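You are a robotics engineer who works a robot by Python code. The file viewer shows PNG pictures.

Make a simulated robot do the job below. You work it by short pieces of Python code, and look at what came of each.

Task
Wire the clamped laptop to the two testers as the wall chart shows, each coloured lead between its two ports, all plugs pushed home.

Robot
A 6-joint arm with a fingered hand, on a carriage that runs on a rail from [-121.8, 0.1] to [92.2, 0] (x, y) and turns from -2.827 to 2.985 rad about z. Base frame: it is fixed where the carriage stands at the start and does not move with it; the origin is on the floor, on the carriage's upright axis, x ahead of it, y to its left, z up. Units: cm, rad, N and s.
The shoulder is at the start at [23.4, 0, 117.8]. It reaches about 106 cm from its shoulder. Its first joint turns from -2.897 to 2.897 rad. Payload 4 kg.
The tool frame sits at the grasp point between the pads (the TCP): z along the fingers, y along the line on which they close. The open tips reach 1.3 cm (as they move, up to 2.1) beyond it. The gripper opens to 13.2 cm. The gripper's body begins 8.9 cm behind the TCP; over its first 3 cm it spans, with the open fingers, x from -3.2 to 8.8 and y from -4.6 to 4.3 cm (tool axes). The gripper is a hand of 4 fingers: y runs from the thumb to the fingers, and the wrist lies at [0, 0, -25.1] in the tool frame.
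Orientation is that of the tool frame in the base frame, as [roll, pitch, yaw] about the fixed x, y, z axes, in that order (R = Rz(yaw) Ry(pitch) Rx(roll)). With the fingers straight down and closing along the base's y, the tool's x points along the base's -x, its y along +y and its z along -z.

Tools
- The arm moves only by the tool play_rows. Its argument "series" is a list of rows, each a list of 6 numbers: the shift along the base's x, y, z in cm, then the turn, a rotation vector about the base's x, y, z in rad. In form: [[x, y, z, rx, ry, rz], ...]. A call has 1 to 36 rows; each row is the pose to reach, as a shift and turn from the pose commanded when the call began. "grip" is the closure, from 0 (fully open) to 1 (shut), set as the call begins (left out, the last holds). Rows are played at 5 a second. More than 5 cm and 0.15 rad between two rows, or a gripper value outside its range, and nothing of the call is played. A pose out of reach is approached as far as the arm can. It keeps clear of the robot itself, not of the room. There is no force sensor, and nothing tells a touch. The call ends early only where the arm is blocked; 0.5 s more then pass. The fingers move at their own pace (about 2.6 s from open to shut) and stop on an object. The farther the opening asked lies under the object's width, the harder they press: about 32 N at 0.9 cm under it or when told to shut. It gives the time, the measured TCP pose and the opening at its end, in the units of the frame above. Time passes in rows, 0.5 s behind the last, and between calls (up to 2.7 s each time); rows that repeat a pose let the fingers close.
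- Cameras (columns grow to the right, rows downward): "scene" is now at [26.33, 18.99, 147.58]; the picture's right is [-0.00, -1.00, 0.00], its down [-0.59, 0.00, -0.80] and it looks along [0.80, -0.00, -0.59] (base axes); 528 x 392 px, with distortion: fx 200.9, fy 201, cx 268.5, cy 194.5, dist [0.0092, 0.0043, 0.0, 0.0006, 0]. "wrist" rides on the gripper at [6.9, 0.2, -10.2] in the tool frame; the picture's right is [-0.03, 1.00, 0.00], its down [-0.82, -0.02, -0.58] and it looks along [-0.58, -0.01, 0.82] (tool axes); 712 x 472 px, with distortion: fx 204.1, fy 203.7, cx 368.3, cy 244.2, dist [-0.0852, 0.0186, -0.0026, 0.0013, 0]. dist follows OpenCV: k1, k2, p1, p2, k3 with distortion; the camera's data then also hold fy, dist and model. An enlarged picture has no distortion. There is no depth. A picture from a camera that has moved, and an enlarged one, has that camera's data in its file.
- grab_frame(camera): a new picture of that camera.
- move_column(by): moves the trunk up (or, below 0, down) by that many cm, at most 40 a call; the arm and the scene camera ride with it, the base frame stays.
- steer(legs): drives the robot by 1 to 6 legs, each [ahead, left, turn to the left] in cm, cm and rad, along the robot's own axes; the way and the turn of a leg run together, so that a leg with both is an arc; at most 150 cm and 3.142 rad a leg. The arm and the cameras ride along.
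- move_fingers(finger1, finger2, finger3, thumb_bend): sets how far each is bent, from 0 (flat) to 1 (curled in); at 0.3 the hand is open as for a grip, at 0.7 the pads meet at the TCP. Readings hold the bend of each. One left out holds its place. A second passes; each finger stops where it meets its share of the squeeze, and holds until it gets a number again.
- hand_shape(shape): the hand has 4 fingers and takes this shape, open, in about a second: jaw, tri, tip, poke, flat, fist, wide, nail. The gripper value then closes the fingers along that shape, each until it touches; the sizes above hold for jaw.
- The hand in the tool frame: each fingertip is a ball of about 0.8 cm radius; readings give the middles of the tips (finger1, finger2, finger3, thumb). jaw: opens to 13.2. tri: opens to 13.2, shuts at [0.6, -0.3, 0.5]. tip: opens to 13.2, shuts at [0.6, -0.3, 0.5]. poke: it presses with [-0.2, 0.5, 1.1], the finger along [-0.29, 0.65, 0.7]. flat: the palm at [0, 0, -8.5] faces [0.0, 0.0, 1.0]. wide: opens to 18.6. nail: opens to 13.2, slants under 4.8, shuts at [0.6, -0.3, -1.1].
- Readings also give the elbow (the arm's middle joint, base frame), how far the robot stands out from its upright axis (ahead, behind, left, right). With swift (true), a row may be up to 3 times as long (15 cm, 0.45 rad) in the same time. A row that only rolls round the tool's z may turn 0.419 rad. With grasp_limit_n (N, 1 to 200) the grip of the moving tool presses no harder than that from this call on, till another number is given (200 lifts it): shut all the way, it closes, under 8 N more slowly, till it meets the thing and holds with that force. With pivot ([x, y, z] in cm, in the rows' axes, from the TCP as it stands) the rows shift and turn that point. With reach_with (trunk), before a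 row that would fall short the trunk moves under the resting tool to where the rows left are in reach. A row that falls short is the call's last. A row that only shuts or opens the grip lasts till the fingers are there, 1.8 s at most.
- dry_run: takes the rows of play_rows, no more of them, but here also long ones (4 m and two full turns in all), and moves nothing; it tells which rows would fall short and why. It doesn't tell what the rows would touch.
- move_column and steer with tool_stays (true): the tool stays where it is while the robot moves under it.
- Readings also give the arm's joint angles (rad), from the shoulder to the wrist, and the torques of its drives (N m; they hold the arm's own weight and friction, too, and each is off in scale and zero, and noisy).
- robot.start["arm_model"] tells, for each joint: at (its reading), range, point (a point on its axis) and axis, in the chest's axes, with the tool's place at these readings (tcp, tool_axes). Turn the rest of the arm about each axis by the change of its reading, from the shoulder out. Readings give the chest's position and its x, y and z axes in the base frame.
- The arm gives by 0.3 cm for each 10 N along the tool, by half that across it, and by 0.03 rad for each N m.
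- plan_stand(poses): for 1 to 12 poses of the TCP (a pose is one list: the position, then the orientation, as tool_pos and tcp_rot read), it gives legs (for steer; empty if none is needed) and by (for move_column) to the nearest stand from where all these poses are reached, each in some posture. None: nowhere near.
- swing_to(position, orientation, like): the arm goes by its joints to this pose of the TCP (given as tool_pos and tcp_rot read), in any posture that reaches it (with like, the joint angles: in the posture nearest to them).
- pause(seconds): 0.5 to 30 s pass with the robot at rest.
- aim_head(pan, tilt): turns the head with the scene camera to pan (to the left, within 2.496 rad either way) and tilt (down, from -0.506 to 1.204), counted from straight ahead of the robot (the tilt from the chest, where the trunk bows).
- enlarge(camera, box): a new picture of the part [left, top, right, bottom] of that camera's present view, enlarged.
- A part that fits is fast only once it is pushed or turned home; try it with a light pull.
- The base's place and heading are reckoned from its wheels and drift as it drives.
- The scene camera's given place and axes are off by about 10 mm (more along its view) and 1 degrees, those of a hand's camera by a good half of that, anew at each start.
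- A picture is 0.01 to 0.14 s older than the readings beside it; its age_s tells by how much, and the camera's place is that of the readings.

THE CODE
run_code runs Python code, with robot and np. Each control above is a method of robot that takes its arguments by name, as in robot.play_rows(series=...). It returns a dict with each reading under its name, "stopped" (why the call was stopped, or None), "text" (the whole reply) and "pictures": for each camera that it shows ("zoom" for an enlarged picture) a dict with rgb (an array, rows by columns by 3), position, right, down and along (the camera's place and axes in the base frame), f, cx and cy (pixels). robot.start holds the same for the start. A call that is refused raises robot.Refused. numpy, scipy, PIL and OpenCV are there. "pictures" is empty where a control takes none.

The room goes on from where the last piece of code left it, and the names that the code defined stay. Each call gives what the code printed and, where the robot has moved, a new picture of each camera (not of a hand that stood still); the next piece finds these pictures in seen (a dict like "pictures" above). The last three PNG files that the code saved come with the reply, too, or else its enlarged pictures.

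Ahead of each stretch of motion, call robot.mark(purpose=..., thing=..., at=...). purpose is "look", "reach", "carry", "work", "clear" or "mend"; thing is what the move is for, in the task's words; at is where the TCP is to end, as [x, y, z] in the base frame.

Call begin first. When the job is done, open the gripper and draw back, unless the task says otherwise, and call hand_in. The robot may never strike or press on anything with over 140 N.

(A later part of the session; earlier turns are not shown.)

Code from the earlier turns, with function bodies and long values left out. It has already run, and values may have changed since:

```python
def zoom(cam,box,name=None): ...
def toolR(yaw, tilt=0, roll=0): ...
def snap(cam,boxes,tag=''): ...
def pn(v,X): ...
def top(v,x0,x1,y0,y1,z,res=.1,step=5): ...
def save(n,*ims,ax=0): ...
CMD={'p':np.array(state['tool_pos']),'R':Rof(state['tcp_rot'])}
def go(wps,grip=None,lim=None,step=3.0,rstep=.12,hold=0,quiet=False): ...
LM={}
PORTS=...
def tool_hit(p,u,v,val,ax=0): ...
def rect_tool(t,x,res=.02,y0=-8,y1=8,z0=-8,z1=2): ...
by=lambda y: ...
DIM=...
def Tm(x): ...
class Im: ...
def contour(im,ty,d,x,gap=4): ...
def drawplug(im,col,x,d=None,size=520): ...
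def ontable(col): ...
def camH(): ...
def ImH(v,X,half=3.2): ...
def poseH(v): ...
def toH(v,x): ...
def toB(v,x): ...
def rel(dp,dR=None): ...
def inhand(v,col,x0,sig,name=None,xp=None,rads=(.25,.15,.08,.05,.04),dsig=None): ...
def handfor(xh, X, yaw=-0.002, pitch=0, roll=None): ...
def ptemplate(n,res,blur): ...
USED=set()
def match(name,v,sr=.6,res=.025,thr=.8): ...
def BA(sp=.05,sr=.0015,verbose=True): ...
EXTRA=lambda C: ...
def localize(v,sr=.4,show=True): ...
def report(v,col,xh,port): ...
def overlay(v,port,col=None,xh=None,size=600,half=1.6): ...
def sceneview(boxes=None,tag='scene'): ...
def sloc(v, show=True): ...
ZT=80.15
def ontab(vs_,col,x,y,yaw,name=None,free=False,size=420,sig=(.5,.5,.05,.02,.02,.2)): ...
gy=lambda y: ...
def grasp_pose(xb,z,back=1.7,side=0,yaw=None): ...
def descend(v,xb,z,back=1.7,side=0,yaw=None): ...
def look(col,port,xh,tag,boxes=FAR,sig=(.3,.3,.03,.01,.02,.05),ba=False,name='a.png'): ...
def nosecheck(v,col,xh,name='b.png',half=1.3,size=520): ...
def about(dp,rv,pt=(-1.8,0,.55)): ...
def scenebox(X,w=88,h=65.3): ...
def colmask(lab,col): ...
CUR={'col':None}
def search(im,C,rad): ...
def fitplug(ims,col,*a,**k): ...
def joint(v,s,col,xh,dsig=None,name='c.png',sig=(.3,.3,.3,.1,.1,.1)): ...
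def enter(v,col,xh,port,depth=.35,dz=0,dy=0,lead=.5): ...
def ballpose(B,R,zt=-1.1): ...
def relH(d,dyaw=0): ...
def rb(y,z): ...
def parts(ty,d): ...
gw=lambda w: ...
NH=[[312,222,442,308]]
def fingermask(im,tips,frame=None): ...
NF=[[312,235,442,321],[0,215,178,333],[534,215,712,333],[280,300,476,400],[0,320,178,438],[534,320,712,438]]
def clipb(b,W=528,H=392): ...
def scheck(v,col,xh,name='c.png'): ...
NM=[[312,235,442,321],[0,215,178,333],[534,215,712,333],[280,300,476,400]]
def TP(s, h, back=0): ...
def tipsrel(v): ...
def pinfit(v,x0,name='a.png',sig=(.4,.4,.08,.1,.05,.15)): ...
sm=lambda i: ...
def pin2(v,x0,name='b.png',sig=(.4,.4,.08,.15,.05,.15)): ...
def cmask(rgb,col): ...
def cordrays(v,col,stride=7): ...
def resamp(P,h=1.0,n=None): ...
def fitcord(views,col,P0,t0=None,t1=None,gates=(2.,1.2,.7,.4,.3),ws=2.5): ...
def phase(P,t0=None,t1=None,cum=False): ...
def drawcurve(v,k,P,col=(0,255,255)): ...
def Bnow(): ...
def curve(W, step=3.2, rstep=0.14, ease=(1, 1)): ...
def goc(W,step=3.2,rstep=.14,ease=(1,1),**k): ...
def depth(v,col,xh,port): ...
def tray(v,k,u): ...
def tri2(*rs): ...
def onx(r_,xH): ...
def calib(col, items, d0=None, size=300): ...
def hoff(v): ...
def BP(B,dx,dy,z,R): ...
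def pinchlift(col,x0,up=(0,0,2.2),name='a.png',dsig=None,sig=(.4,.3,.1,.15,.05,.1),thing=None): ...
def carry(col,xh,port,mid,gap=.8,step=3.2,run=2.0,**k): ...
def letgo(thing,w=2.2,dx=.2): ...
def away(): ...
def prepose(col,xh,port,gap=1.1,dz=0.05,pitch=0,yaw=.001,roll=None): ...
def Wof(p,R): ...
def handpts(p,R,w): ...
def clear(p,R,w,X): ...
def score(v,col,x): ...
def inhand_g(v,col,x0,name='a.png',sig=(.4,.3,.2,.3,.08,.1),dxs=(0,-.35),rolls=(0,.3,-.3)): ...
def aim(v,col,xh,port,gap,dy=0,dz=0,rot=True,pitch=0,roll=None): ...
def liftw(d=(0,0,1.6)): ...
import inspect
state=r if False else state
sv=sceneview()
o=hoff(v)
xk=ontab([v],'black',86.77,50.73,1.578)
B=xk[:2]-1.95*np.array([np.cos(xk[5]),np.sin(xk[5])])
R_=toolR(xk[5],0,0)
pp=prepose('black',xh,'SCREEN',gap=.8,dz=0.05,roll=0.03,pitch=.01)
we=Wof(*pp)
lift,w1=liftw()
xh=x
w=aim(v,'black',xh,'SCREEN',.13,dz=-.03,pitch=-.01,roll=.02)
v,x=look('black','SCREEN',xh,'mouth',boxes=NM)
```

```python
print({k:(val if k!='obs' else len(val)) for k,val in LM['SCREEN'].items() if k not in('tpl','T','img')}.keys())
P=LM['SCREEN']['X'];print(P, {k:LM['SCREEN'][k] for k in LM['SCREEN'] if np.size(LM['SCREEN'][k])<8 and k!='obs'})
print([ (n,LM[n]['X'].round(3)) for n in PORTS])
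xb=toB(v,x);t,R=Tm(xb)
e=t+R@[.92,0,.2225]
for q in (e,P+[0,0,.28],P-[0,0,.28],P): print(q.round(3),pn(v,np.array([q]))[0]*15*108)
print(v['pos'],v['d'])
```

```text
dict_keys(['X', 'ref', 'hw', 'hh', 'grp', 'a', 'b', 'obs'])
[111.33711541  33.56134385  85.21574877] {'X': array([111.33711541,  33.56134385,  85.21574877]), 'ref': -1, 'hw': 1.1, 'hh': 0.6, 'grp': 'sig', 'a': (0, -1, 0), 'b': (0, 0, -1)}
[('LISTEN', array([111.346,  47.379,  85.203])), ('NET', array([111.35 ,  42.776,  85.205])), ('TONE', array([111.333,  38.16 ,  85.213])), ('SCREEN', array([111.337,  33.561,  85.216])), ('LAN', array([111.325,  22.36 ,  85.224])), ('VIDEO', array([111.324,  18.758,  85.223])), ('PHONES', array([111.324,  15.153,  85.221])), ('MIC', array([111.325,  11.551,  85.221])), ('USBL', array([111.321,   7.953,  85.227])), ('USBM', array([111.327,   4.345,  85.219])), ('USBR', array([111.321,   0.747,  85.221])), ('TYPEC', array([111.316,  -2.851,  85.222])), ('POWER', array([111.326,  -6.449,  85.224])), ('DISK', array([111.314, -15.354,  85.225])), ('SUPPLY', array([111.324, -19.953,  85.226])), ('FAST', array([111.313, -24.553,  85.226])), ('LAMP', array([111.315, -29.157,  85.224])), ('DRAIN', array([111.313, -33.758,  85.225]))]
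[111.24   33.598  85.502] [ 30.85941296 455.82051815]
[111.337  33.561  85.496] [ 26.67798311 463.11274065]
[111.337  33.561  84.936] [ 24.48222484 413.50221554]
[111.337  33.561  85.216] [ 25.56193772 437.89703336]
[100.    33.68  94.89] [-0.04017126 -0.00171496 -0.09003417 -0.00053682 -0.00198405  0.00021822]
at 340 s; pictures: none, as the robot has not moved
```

```python
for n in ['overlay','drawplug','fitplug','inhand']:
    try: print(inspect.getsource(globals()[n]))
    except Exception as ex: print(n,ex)
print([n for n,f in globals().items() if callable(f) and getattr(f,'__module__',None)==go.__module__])
z=zoom('wrist',[352,285,392,312]);save('b.png',z['rgb'])
```

```text
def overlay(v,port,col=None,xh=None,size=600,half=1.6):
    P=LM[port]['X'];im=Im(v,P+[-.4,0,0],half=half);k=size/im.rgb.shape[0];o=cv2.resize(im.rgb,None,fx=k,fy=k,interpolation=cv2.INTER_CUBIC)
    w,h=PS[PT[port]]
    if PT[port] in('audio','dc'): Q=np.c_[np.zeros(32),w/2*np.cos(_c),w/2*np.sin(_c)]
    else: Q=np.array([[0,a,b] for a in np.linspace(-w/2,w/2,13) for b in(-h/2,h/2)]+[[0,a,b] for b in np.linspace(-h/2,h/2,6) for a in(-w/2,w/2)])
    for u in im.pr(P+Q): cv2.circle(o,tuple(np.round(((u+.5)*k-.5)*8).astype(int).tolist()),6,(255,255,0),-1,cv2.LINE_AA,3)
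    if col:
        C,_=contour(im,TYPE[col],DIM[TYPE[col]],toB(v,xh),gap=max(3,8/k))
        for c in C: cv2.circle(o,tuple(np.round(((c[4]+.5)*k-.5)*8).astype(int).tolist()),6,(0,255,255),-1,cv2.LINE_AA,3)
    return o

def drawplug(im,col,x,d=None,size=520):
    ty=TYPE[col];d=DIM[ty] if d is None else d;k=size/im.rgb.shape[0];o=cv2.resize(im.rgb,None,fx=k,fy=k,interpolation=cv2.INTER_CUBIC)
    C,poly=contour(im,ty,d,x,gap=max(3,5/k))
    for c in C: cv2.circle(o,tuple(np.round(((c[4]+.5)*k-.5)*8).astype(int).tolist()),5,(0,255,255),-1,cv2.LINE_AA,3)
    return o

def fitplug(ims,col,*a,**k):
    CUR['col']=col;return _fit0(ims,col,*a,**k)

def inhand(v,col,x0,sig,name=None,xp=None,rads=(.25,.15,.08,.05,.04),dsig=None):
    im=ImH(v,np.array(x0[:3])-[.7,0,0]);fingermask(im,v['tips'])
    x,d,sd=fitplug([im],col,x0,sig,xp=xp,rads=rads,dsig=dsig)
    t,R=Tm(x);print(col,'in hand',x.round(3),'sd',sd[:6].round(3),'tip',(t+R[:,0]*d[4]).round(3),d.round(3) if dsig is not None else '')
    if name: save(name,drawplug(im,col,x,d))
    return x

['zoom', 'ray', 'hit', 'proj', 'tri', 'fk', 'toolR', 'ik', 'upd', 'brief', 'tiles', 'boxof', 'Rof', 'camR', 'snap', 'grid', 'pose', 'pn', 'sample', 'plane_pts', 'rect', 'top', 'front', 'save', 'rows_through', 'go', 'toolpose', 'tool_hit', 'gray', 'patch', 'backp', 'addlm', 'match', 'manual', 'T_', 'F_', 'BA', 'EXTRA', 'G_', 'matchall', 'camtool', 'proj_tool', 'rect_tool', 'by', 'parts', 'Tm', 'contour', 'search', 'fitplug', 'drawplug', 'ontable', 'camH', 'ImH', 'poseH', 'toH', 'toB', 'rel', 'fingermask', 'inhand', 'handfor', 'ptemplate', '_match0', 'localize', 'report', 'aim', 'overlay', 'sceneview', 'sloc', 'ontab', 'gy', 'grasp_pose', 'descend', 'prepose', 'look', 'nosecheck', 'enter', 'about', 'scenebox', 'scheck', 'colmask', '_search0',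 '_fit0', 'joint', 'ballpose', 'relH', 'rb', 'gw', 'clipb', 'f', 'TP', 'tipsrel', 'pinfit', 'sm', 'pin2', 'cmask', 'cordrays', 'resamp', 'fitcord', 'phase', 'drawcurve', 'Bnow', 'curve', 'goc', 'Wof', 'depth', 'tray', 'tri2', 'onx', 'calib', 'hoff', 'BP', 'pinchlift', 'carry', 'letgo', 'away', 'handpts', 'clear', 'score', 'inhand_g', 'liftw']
at 340 s; pictures: b.png
```

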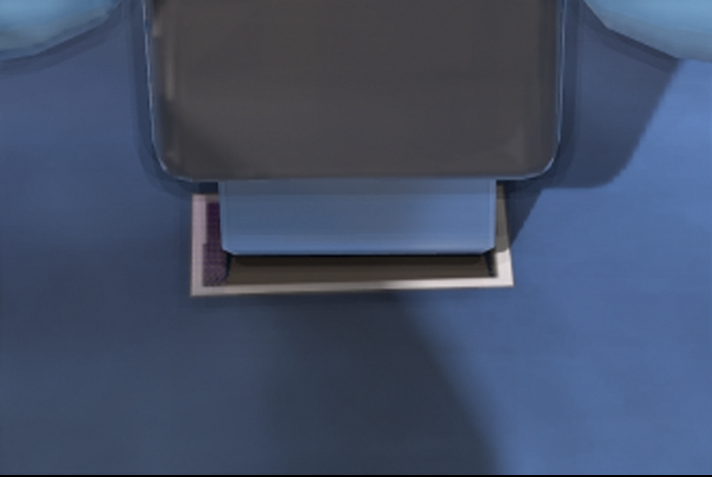

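```python
xh=x
CUR['nonose']=True
go([rel([.2,-.04,-.04])+(.3,),rel([.62,-.04,-.05])+(.45,)])
v,x=look('black','SCREEN',xh,'in',boxes=NM);print(depth(v,'black',xh,'SCREEN'))
```

```text
t 340.6 n 2 stop None pos [107.02, 33.79, 84.41] err [-0.28  0.14  0.05] [ 0.0029 -0.0056  0.0027] w 0.47 bend [0.76, 0.72, 0.71, 0.61] chest [56.82, 0.15, 95.97]
loc 8 d [ 0.064  0.057  0.046  0.    -0.001 -0.001] res [0.4 1.4] []
black in hand [ 3.594 -0.095  0.87   0.    -0.02   0.01 ] sd [0.027 0.008 0.02  0.007 0.01  0.005] tip [ 4.514 -0.086  0.888] 
tip-port [ 0.252 -0.002  0.063] front-port [-0.668 -0.002  0.07 ] rpy [ 0.031  0.008 -0.   ]
hand-cmd [-0.24  0.07  0.16]
-0.534
at 341 s; pictures: scene, wrist, a.png
```

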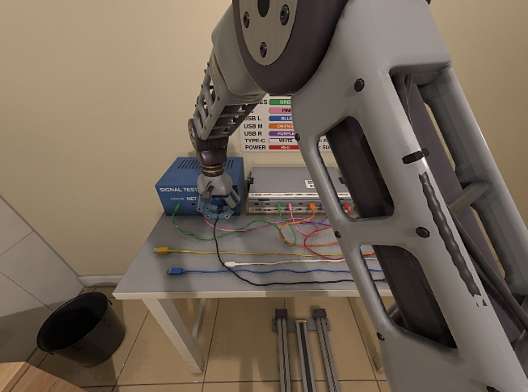

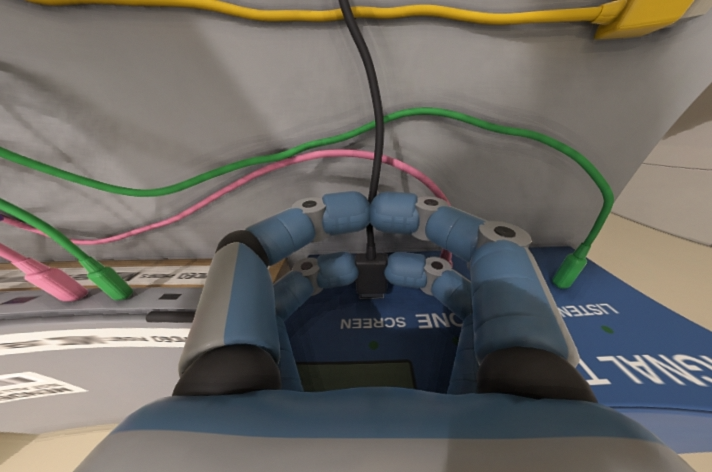

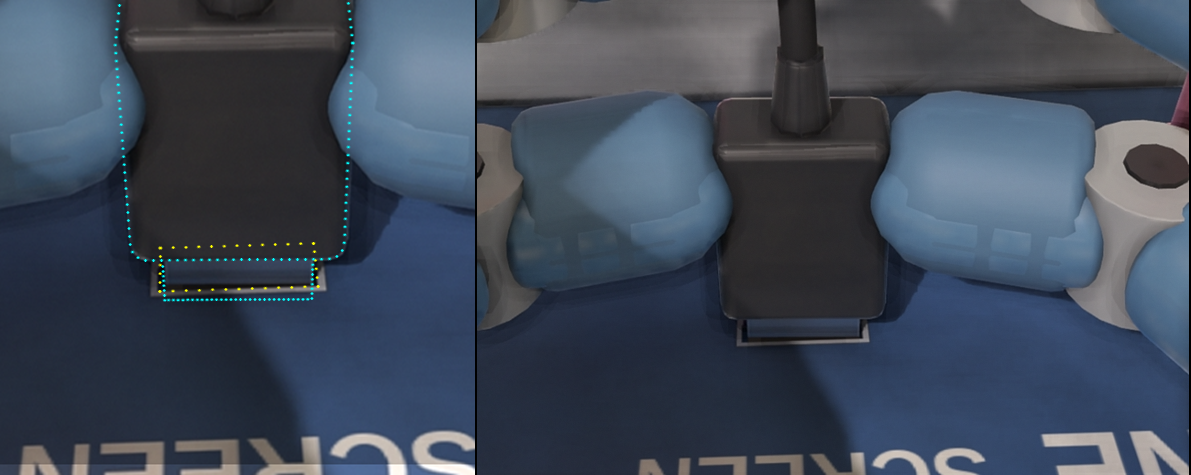

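```python
go([rel([.6,0,0])+(.35,),rel([1.15,0,0])+(.35,)],grip=1.0,lim=32,hold=1)
v,x=look('black','SCREEN',x,'push',boxes=NM);print(depth(v,'black',xh,'SCREEN'),depth(v,'black',x,'SCREEN'))
```

```text
t 341.7 n 5 stop None pos [107.71, 33.72, 84.46] err [-0.74  0.07  0.1 ] [ 0.0049 -0.0046  0.0056] w 0.44 bend [0.76, 0.72, 0.71, 0.61] chest [56.64, 0.06, 96.08]
loc 8 d [ 0.014 -0.08   0.04   0.002  0.001 -0.002] res [0.5 0.8] ['VIDEO']
black in hand [ 3.495 -0.11   0.889  0.    -0.027  0.01 ] sd [0.03  0.017 0.024 0.009 0.014 0.008] tip [ 4.414 -0.101  0.914] 
tip-port [ 0.786 -0.03   0.099] front-port [-0.134 -0.032  0.102] rpy [0.031 0.003 0.002]
hand-cmd [-0.76  0.04  0.18]
0.108 -0.023
at 342 s; pictures: scene, wrist, a.png
```

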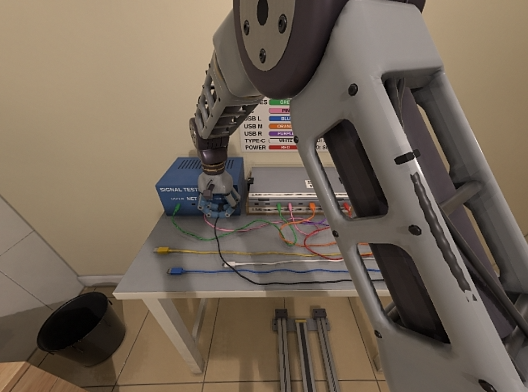

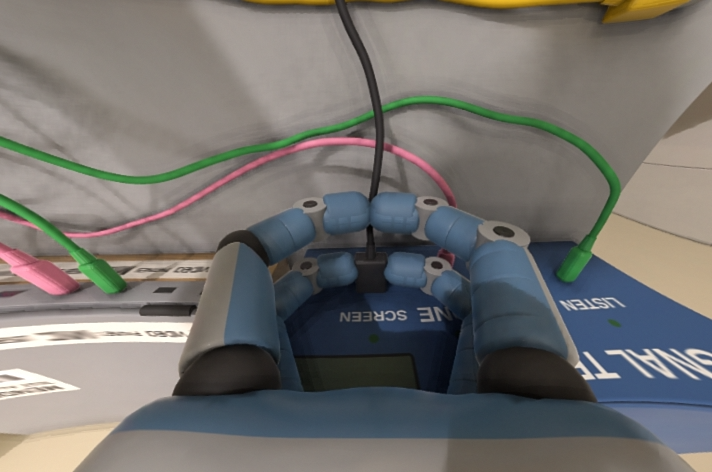

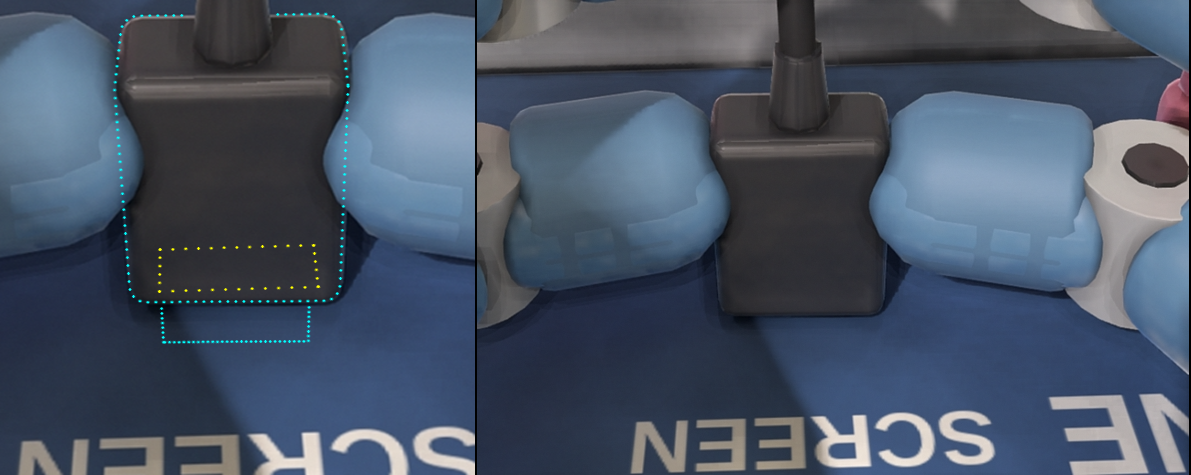

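```python
xh=x
go([rel([-1.0,0,0])+(.5,)])
v,x=look('black','SCREEN',xh,'pull',boxes=NM);print(depth(v,'black',x,'SCREEN'))
sv2=sceneview();sloc(sv2)
save('b.png',top(sv2,84,112,-10,58,ZT+.3,res=.07))
```

```text
t 342.6 n 2 stop None pos [107.51, 33.58, 84.39] err [ 0.06 -0.07  0.03] [ 0.0038 -0.0066  0.0026] w 0.41 bend [0.76, 0.72, 0.71, 0.61] chest [56.77, -0.0, 96.13]
loc 8 d [-0.009 -0.012  0.05  -0.    -0.001 -0.001] res [0.8 2.6] []
black in hand [ 3.577 -0.042  0.893  0.    -0.023  0.017] sd [0.029 0.014 0.021 0.009 0.011 0.007] tip [ 4.496 -0.026  0.914] 
tip-port [ 0.729 -0.008  0.132] front-port [-0.191 -0.014  0.133] rpy [0.031 0.001 0.007]
hand-cmd [0.1  0.01 0.19]
-0.045
loc 38 d [ 0.008 -0.006 -0.003 -0.    -0.     0.   ] res [0.2 0.7] ['NET', 'LAN', 'VIDEO', 'USBL']
at 343 s; pictures: scene, wrist, a.png, b.png
```

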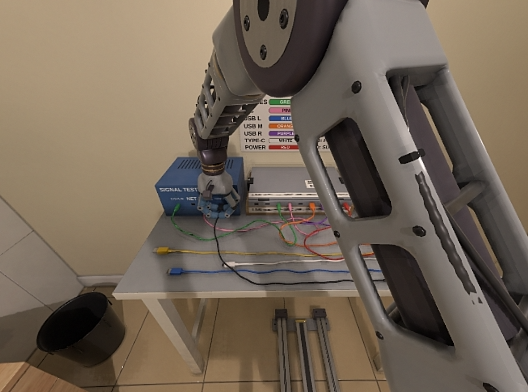

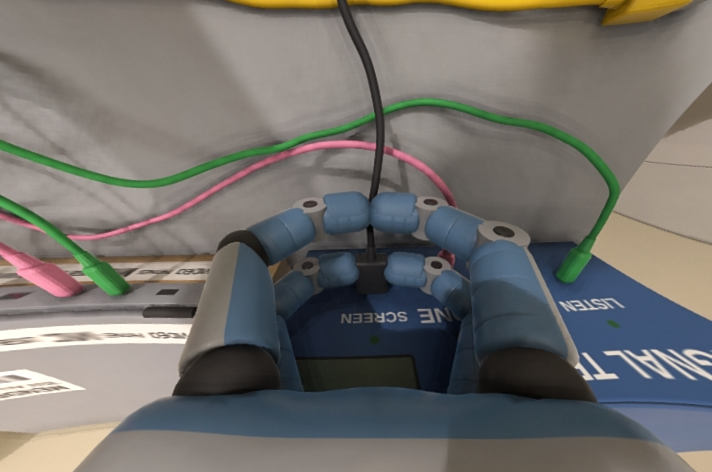

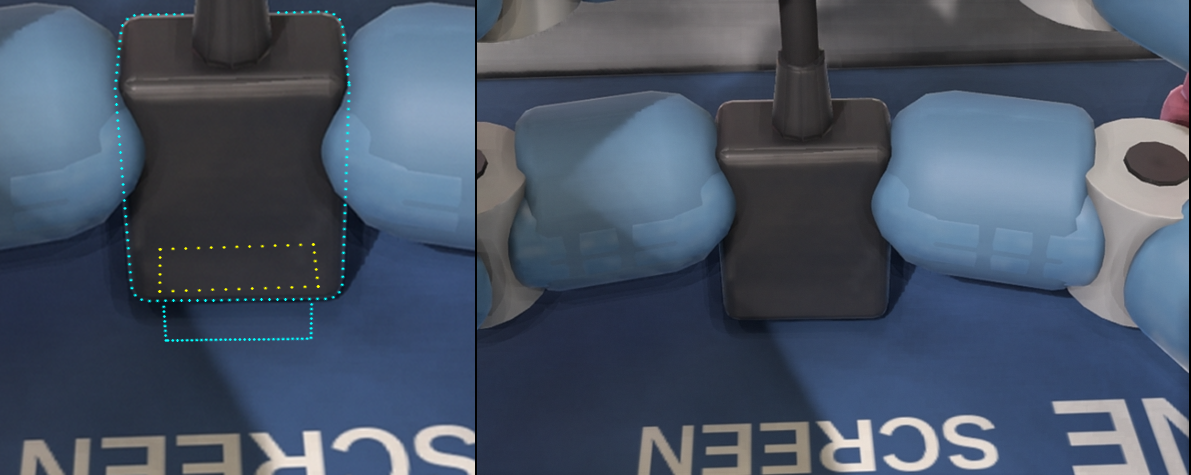

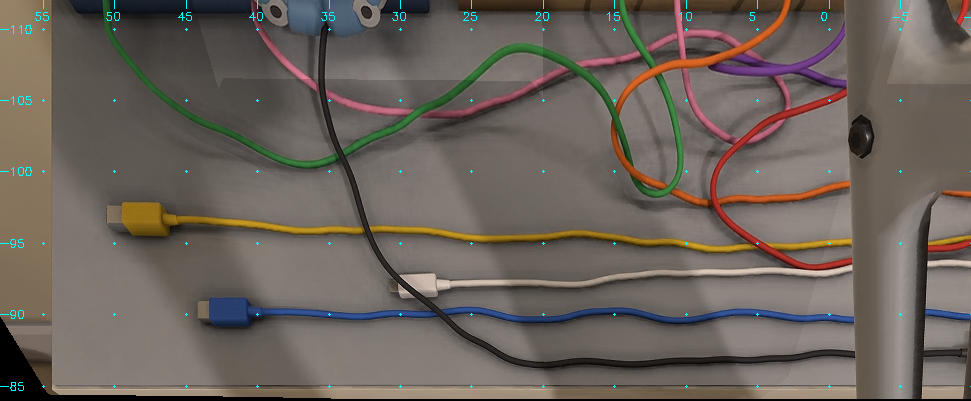

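```python
USED.add('SCREEN');CUR['nonose']=False
DIM['hdmi'][1]=1.955
xk=ontab([sv],'black',87.3,-11.5,-1.56,name=None)
letgo('black lead plug in SCREEN',2.4,dx=.1)
B=xk[:2]-2.0*np.array([np.cos(xk[5]),np.sin(xk[5])])
robot.mark(purpose='reach',thing='black lead, right plug',at=[B[0],B[1]+1.8,79.9])
goc(away()+[[105,30,90.3,-.2,0,0],[97,14,91,-.85,0,0],[88.5,-5,88.5,-1.45,0,0],[B[0],B[1],83.9,xk[5],0,0]],step=4.4)
v=snap('wrist',[[320,195,450,281],[290,130,468,248],[0,150,178,268],[534,150,712,268],[534,268,712,386],[400,300,596,430]],'black R hover');localize(v)
xk=ontab([v],'black',87.3,-11.5,-1.56,name='a.png');o=hoff(v);print(o,state['width'])
save('b.png',top(v,83,94,-17,-2,ZT+.25,res=.02,step=1))
```

```text
black front [ 87.228 -12.712  80.675  -0.011  -0.004  -1.568] sd [0.03 0.03 0.05 0.01 0.01 0.  ] 
t 344.6 n 3 stop None pos [107.45, 33.57, 84.5] err [-0.1  -0.08  0.14] [ 0.0039 -0.0046  0.0026] w 2.53 bend [0.68, 0.67, 0.68, 0.52] chest [56.74, 0.01, 96.13]
t 348.3 n 16 stop None pos [86.95, -8.87, 82.86] err [-0.27  0.04  0.06] [ 0.     -0.0004  0.0031] w 2.51 bend [0.68, 0.68, 0.68, 0.52] chest [56.75, 0.02, 96.13]
loc 1 d [-0.03  -0.006  0.043  0.001 -0.002  0.   ] res [0.1 0.1] ['FAST']
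black front [ 87.377 -12.601  80.578  -0.002  -0.004  -1.559] sd [0.   0.01 0.02 0.01 0.   0.  ] 
[0.22681858 0.01608605 0.        ] 2.51
at 348 s; pictures: scene, wrist, a.png, b.png
```

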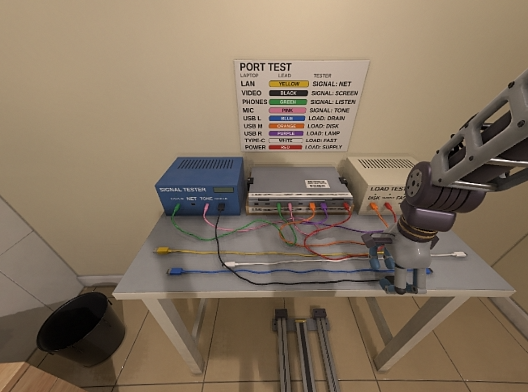

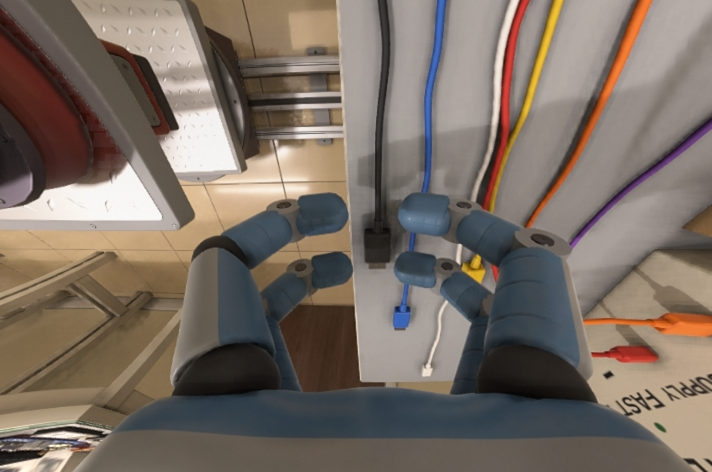

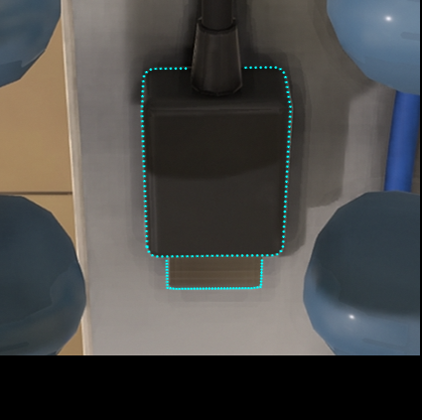

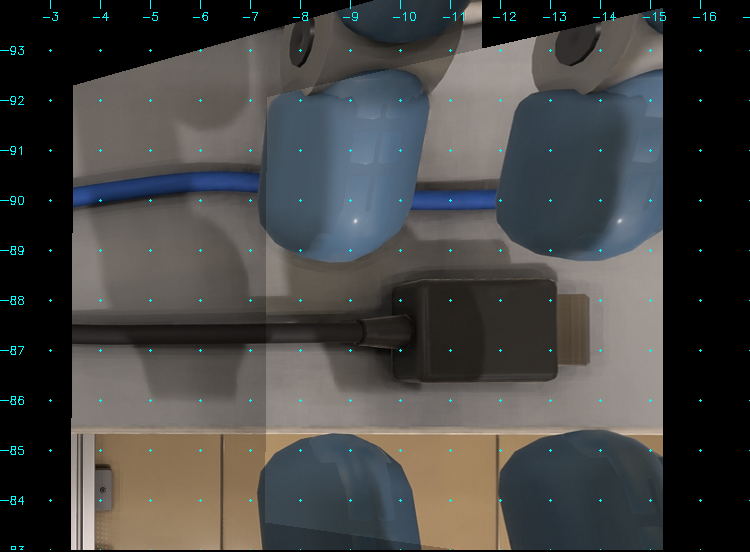

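```python
fr=np.array([87.36,-12.68]);B=fr-2.0*np.array([np.cos(xk[5]),np.sin(xk[5])]);R_=toolR(xk[5],0,0)
go([BP(B+o[:2],-.05,0,82.3,R_)+(1.,),BP(B+o[:2],-.05,0,80.97,R_)+(.9,)],grip=gw(2.18))
print(np.array(state['fingertips']))
v=snap('wrist',NH,'black R down');save('b.png',v['tiles'][0]['rgb'])
```

```text
t 349.6 n 4 stop None pos [87.36, -8.83, 80.0] err [-0.13  0.03  0.13] [-0.002   0.0016 -0.0056] w 2.09 bend [0.69, 0.69, 0.7, 0.54] chest [56.75, 0.02, 96.13]
[[ 1.79  1.89 -1.04]
 [-1.84  1.96 -1.09]
 [-1.78 -1.83 -1.07]
 [ 1.86 -1.8  -1.14]]
at 350 s; pictures: scene, wrist, b.png
```

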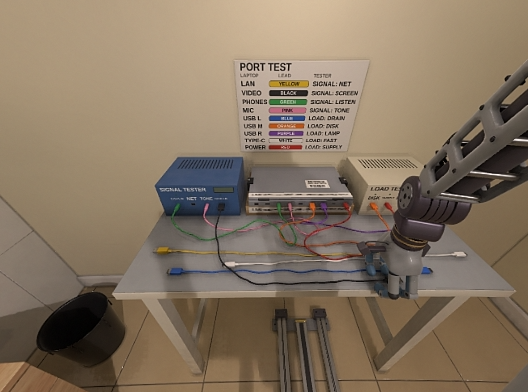

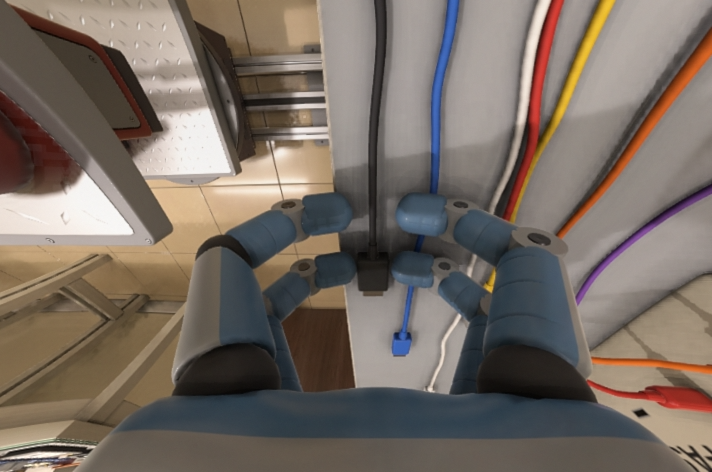

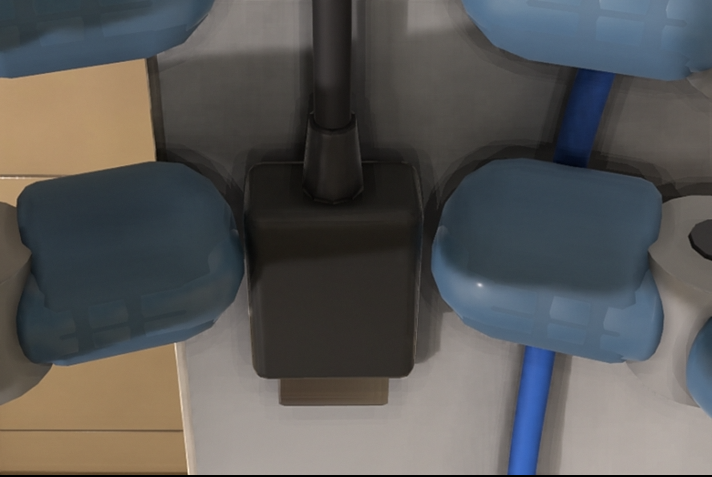

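```python
go([rel([0,0,-.03])],grip=1.0,lim=18,hold=3)
v=snap('wrist',NH,'black R held');xh=inhand_g(v,'black',[3.7,0,.85,0,0,0])
```

```text
t 351.6 n 4 stop None pos [87.25, -8.85, 79.99] err [-0.24  0.01  0.15] [-0.002  -0.0004 -0.0056] w 0.39 bend [0.75, 0.72, 0.71, 0.61] chest [56.75, 0.02, 96.13]
black in hand [ 3.677  0.035  0.853  0.006 -0.043  0.026] sd [0.019 0.003 0.017 0.006 0.004 0.003] scores [0.83, 0.79, 0.78, 0.78, 0.76, 0.73]
at 352 s; pictures: scene, wrist, a.png
```

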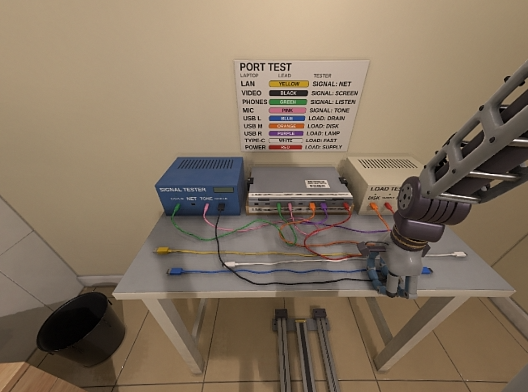

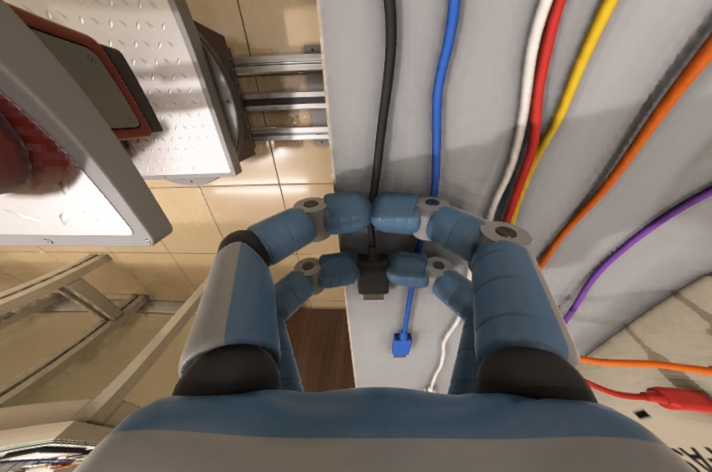

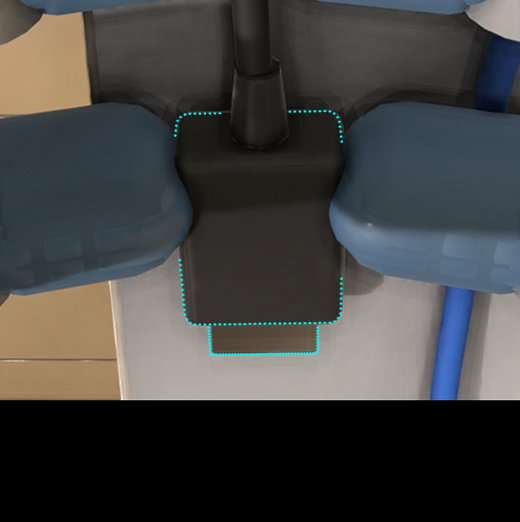

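```python
pp=prepose('black',xh,'VIDEO',gap=.8,dz=0.15,roll=-.05,pitch=.08);we=Wof(*pp);print(np.round(we,2))
robot.mark(purpose='carry',thing='black lead plug to VIDEO',at=pp[0].tolist())
lift,w1=liftw()
go(lift+curve([w1,[87.8,-13,89,-1.52,0,0],[90,-16.5,97,-1.45,0,0],[97,-19,99,-1.3,0,0],[103.5,-18.5,98.5,-1.0,0,0]],step=3.6,ease=(0,1)),rstep=.149)
v=snap('wrist',NH,'black R up');x=inhand_g(v,'black',xh,dxs=(0,),rolls=(0,))
sv2=sceneview();sloc(sv2)
save('b.png',top(sv2,84,112,-20,58,ZT+.3,res=.07))
```

```text
[107.77  18.79  85.92  -0.02  -0.12  -0.06]
t 354.8 n 12 stop None pos [102.56, -17.13, 97.55] err [ 0.03 -0.14  0.15] [0.0012 0.     0.0004] w 0.35 bend [0.76, 0.72, 0.71, 0.61] chest [56.75, 0.02, 96.13]
black in hand [ 3.609  0.018  0.951 -0.005 -0.056  0.009] sd [0.016 0.003 0.015 0.006 0.003 0.003] scores [0.82]
loc 77 d [ 0.02  -0.009 -0.001 -0.    -0.    -0.   ] res [0.2 0.5] ['NET', 'LAN', 'VIDEO', 'USBL', 'TYPEC', 'FAST', 'DRAIN']
at 358 s; pictures: scene, wrist, a.png, b.png
```

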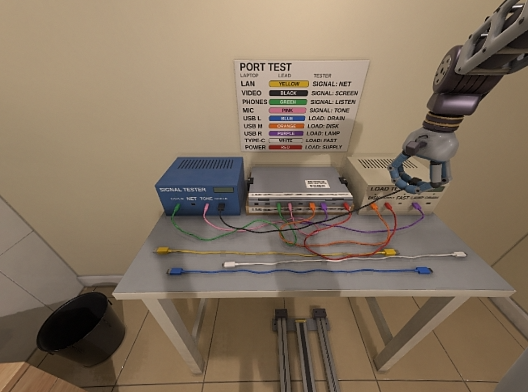

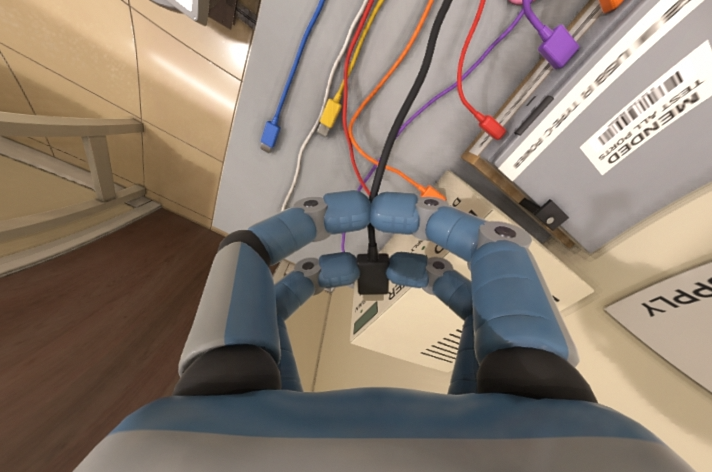

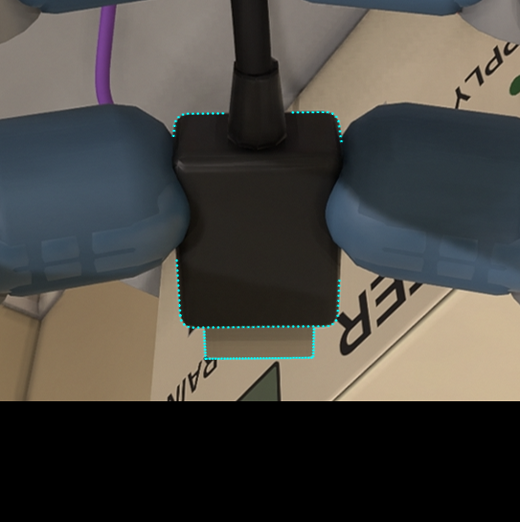

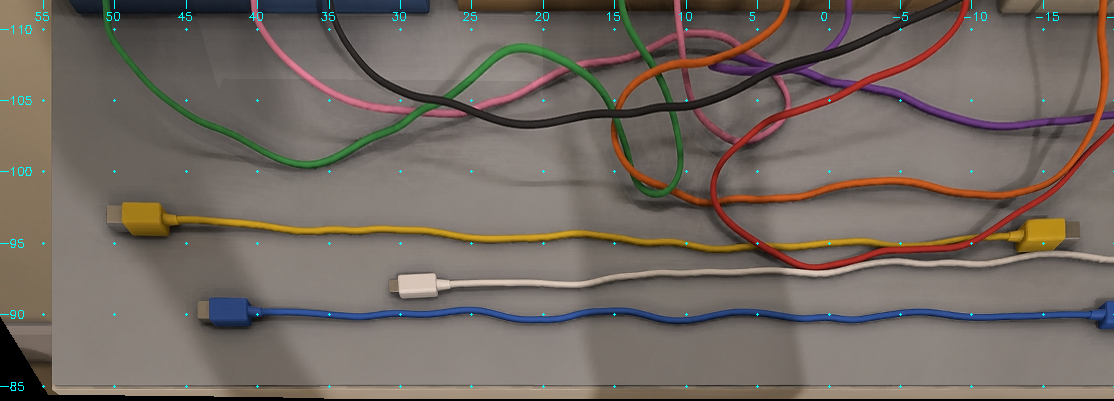

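```python
xh=x;print(DIM['audio'])
pp=prepose('black',xh,'VIDEO',gap=.8,dz=0.15,roll=-.05,pitch=.06);we=Wof(*pp);print(np.round(we,2))
goc([Wof(CMD['p'],CMD['R']),[106.5,-12,96.5,-.45,0,0],[108,0,94,.35,0,0],[107.5,12,92,.6,0,0],[106.3,19,90,.3,-.05,0],[we[0]-1.6,we[1]+.3,we[2]+1.3,.03,*we[4:]],we],step=3.4)
v,x=look('black','VIDEO',xh,'pre',boxes=NF)
sv2=sceneview();sloc(sv2)
save('b.png',top(sv2,84,112,-20,58,ZT+.3,res=.07))
```

```text
[2.66, 1.0, 1.0, 0.35, 1.38, 0.33, 0.33]
[107.83  18.77  85.79  -0.01  -0.12  -0.05]
t 364.1 n 21 stop None pos [105.76, 19.09, 84.77] err [-0.15  0.35 -0.13] [0.0015 0.0053 0.0011] w 0.35 bend [0.76, 0.72, 0.71, 0.62] chest [56.76, 0.02, 96.13]
loc 20 d [-0.023 -0.045 -0.026  0.    -0.001 -0.001] res [0.5 1.1] ['LAN', 'VIDEO', 'TYPEC']
black in hand [ 3.671  0.018  0.921 -0.006 -0.077  0.008] sd [0.016 0.003 0.015 0.005 0.004 0.003] tip [4.588 0.025 0.991] 
tip-port [-0.81   0.313  0.161] front-port [-1.729  0.313  0.199] rpy [-0.05   0.041 -0.001]
hand-cmd [-0.07  0.32  0.04]
loc 52 d [ 0.02  -0.006 -0.014 -0.    -0.     0.   ] res [0.2 2.6] ['NET', 'LAN', 'VIDEO', 'USBL', 'TYPEC']
at 364 s; pictures: scene, wrist, a.png, b.png
```

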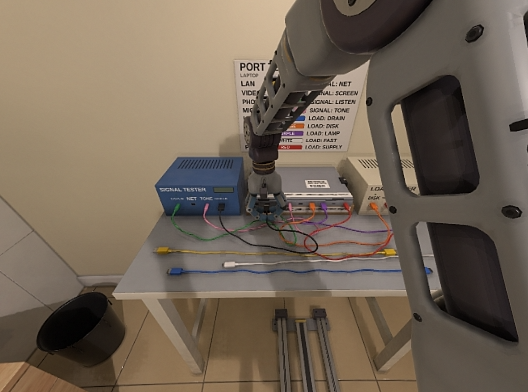

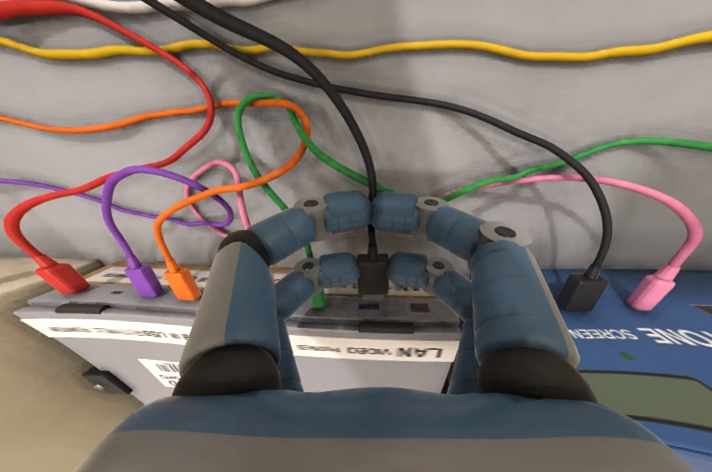

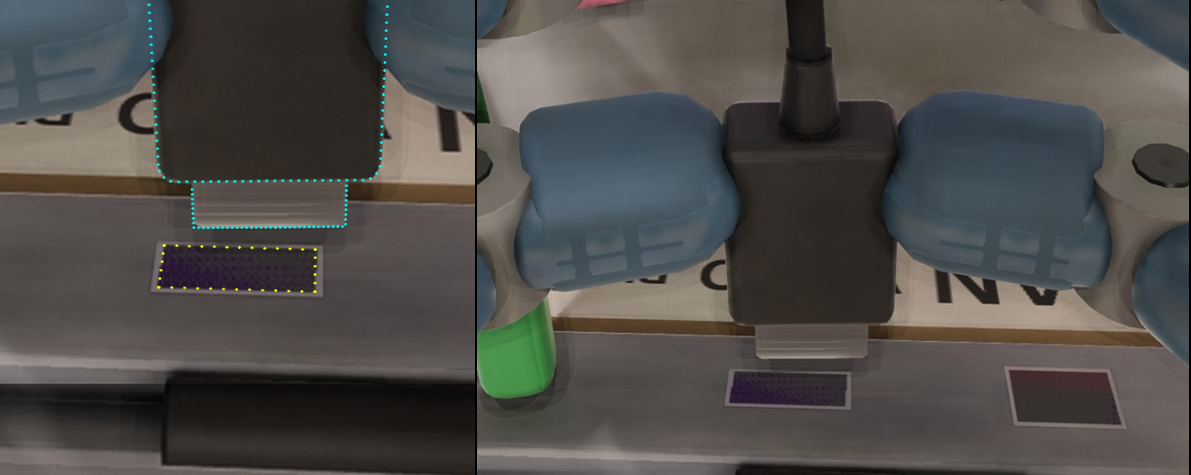

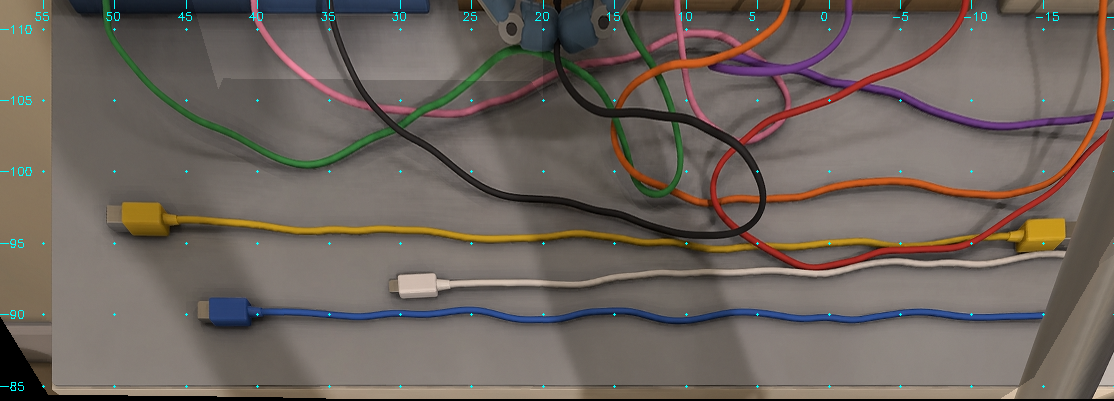

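```python
xh=x
robot.mark(purpose='work',thing='black lead plug into VIDEO',at=(CMD['p']+[1.75,-.3,-.15]).tolist())
w=aim(v,'black',xh,'VIDEO',.2,dy=.05,dz=0.03,pitch=.05,roll=-.045); print(w[0]-CMD['p'])
go([w+(.4,)])
v,x=look('black','VIDEO',xh,'mouth',boxes=NM)
```

```text
[ 0.60602872 -0.26702571 -0.09111188]
t 365.0 n 2 stop None pos [106.29, 18.71, 84.88] err [-0.23  0.24  0.07] [-0.0061  0.0038  0.0011] w 0.35 bend [0.76, 0.72, 0.71, 0.62] chest [56.74, 0.02, 96.13]
loc 11 d [-0.087 -0.002 -0.038  0.001  0.     0.   ] res [0.3 0.7] ['LAN', 'TYPEC']
black in hand [ 3.708  0.021  0.884 -0.008 -0.082  0.008] sd [0.015 0.003 0.014 0.005 0.003 0.003] tip [4.624 0.028 0.959] 
tip-port [-0.201 -0.142  0.107] front-port [-1.12  -0.143  0.147] rpy [-0.052  0.043  0.001]
hand-cmd [-0.1   0.12  0.15]
at 365 s; pictures: scene, wrist, a.png
```

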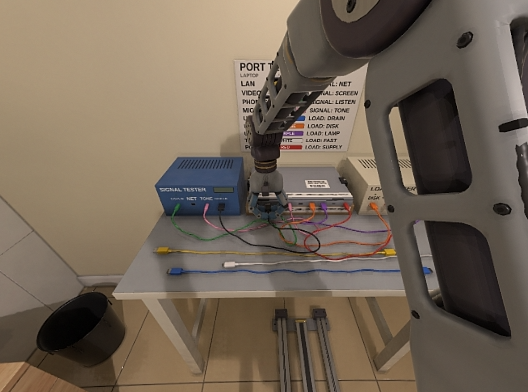

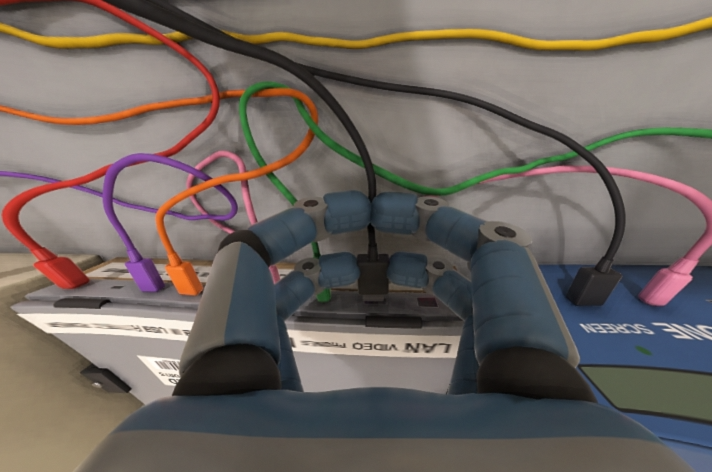

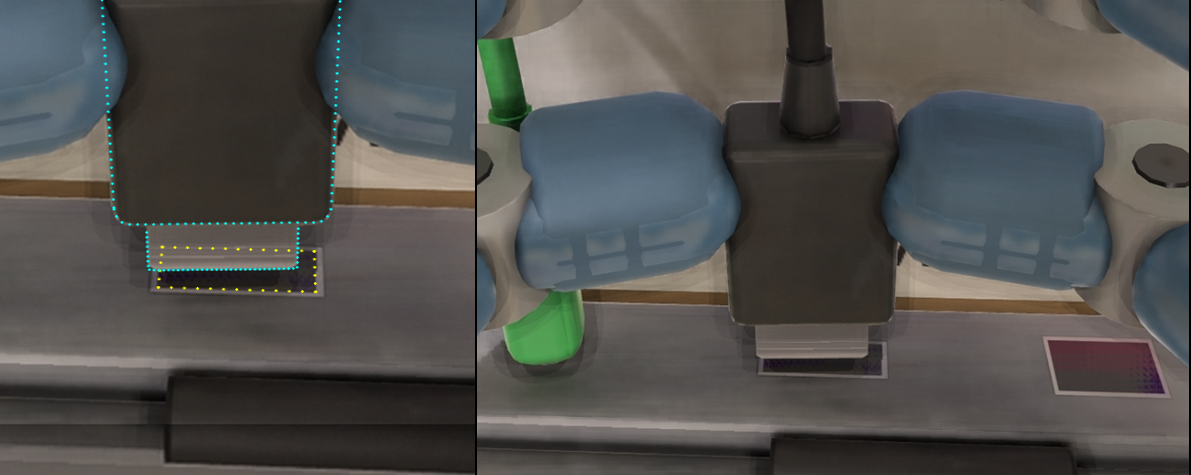

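```python
xh=x
go([rel([.13,.14,-.06])+(.3,)])
v,x=look('black','VIDEO',xh,'mouth',boxes=NM)
```

```text
t 365.5 n 1 stop None pos [106.47, 18.71, 84.85] err [-0.18  0.1   0.1 ] [-0.0061  0.0018 -0.0009] w 0.35 bend [0.76, 0.72, 0.71, 0.62] chest [56.74, 0.02, 96.13]
loc 13 d [ 0.05  -0.078  0.044 -0.    -0.     0.   ] res [0.4 1.8] ['LAN', 'TYPEC']
black in hand [ 3.718  0.023  0.846 -0.009 -0.072  0.007] sd [0.016 0.003 0.014 0.005 0.003 0.003] tip [4.636 0.03  0.912] 
tip-port [-0.015 -0.035  0.032] front-port [-0.934 -0.034  0.082] rpy [-0.055  0.055 -0.   ]
hand-cmd [-0.05  0.09  0.18]
at 366 s; pictures: scene, wrist, a.png
```

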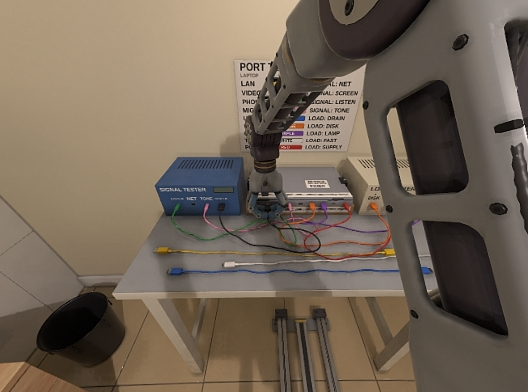

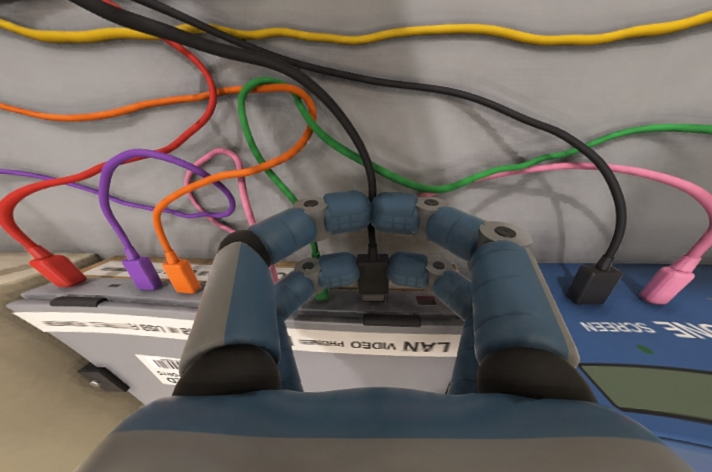

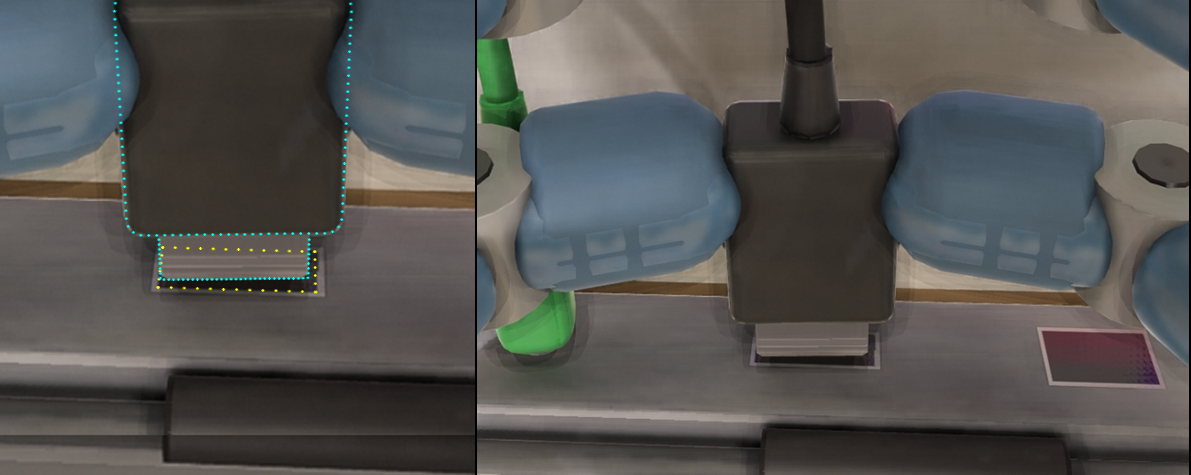

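```python
xh=x
CUR['nonose']=True
go([rel([.2,.03,-.01])+(.3,),rel([.55,.03,-.03])+(.45,)])
v,x=look('black','VIDEO',xh,'in',boxes=NM);print(depth(v,'black',x,'VIDEO'))
```

```text
t 366.6 n 2 stop None pos [106.77, 18.76, 84.71] err [-0.43  0.12 -0.01] [-0.0031  0.0018 -0.0013] w 0.35 bend [0.76, 0.72, 0.71, 0.62] chest [56.8, 0.15, 95.97]
loc 13 d [-0.008  0.066 -0.053 -0.    -0.002 -0.   ] res [0.2 0.8] ['TYPEC']
black in hand [ 3.729  0.046  0.838 -0.008 -0.089  0.018] sd [0.02  0.006 0.015 0.007 0.01  0.004] tip [4.645 0.063 0.919] 
tip-port [ 0.28  -0.013 -0.017] front-port [-0.64  -0.023  0.015] rpy [-0.049  0.035  0.011]
hand-cmd [-0.32  0.06  0.15]
-0.622
at 367 s; pictures: scene, wrist, a.png
```

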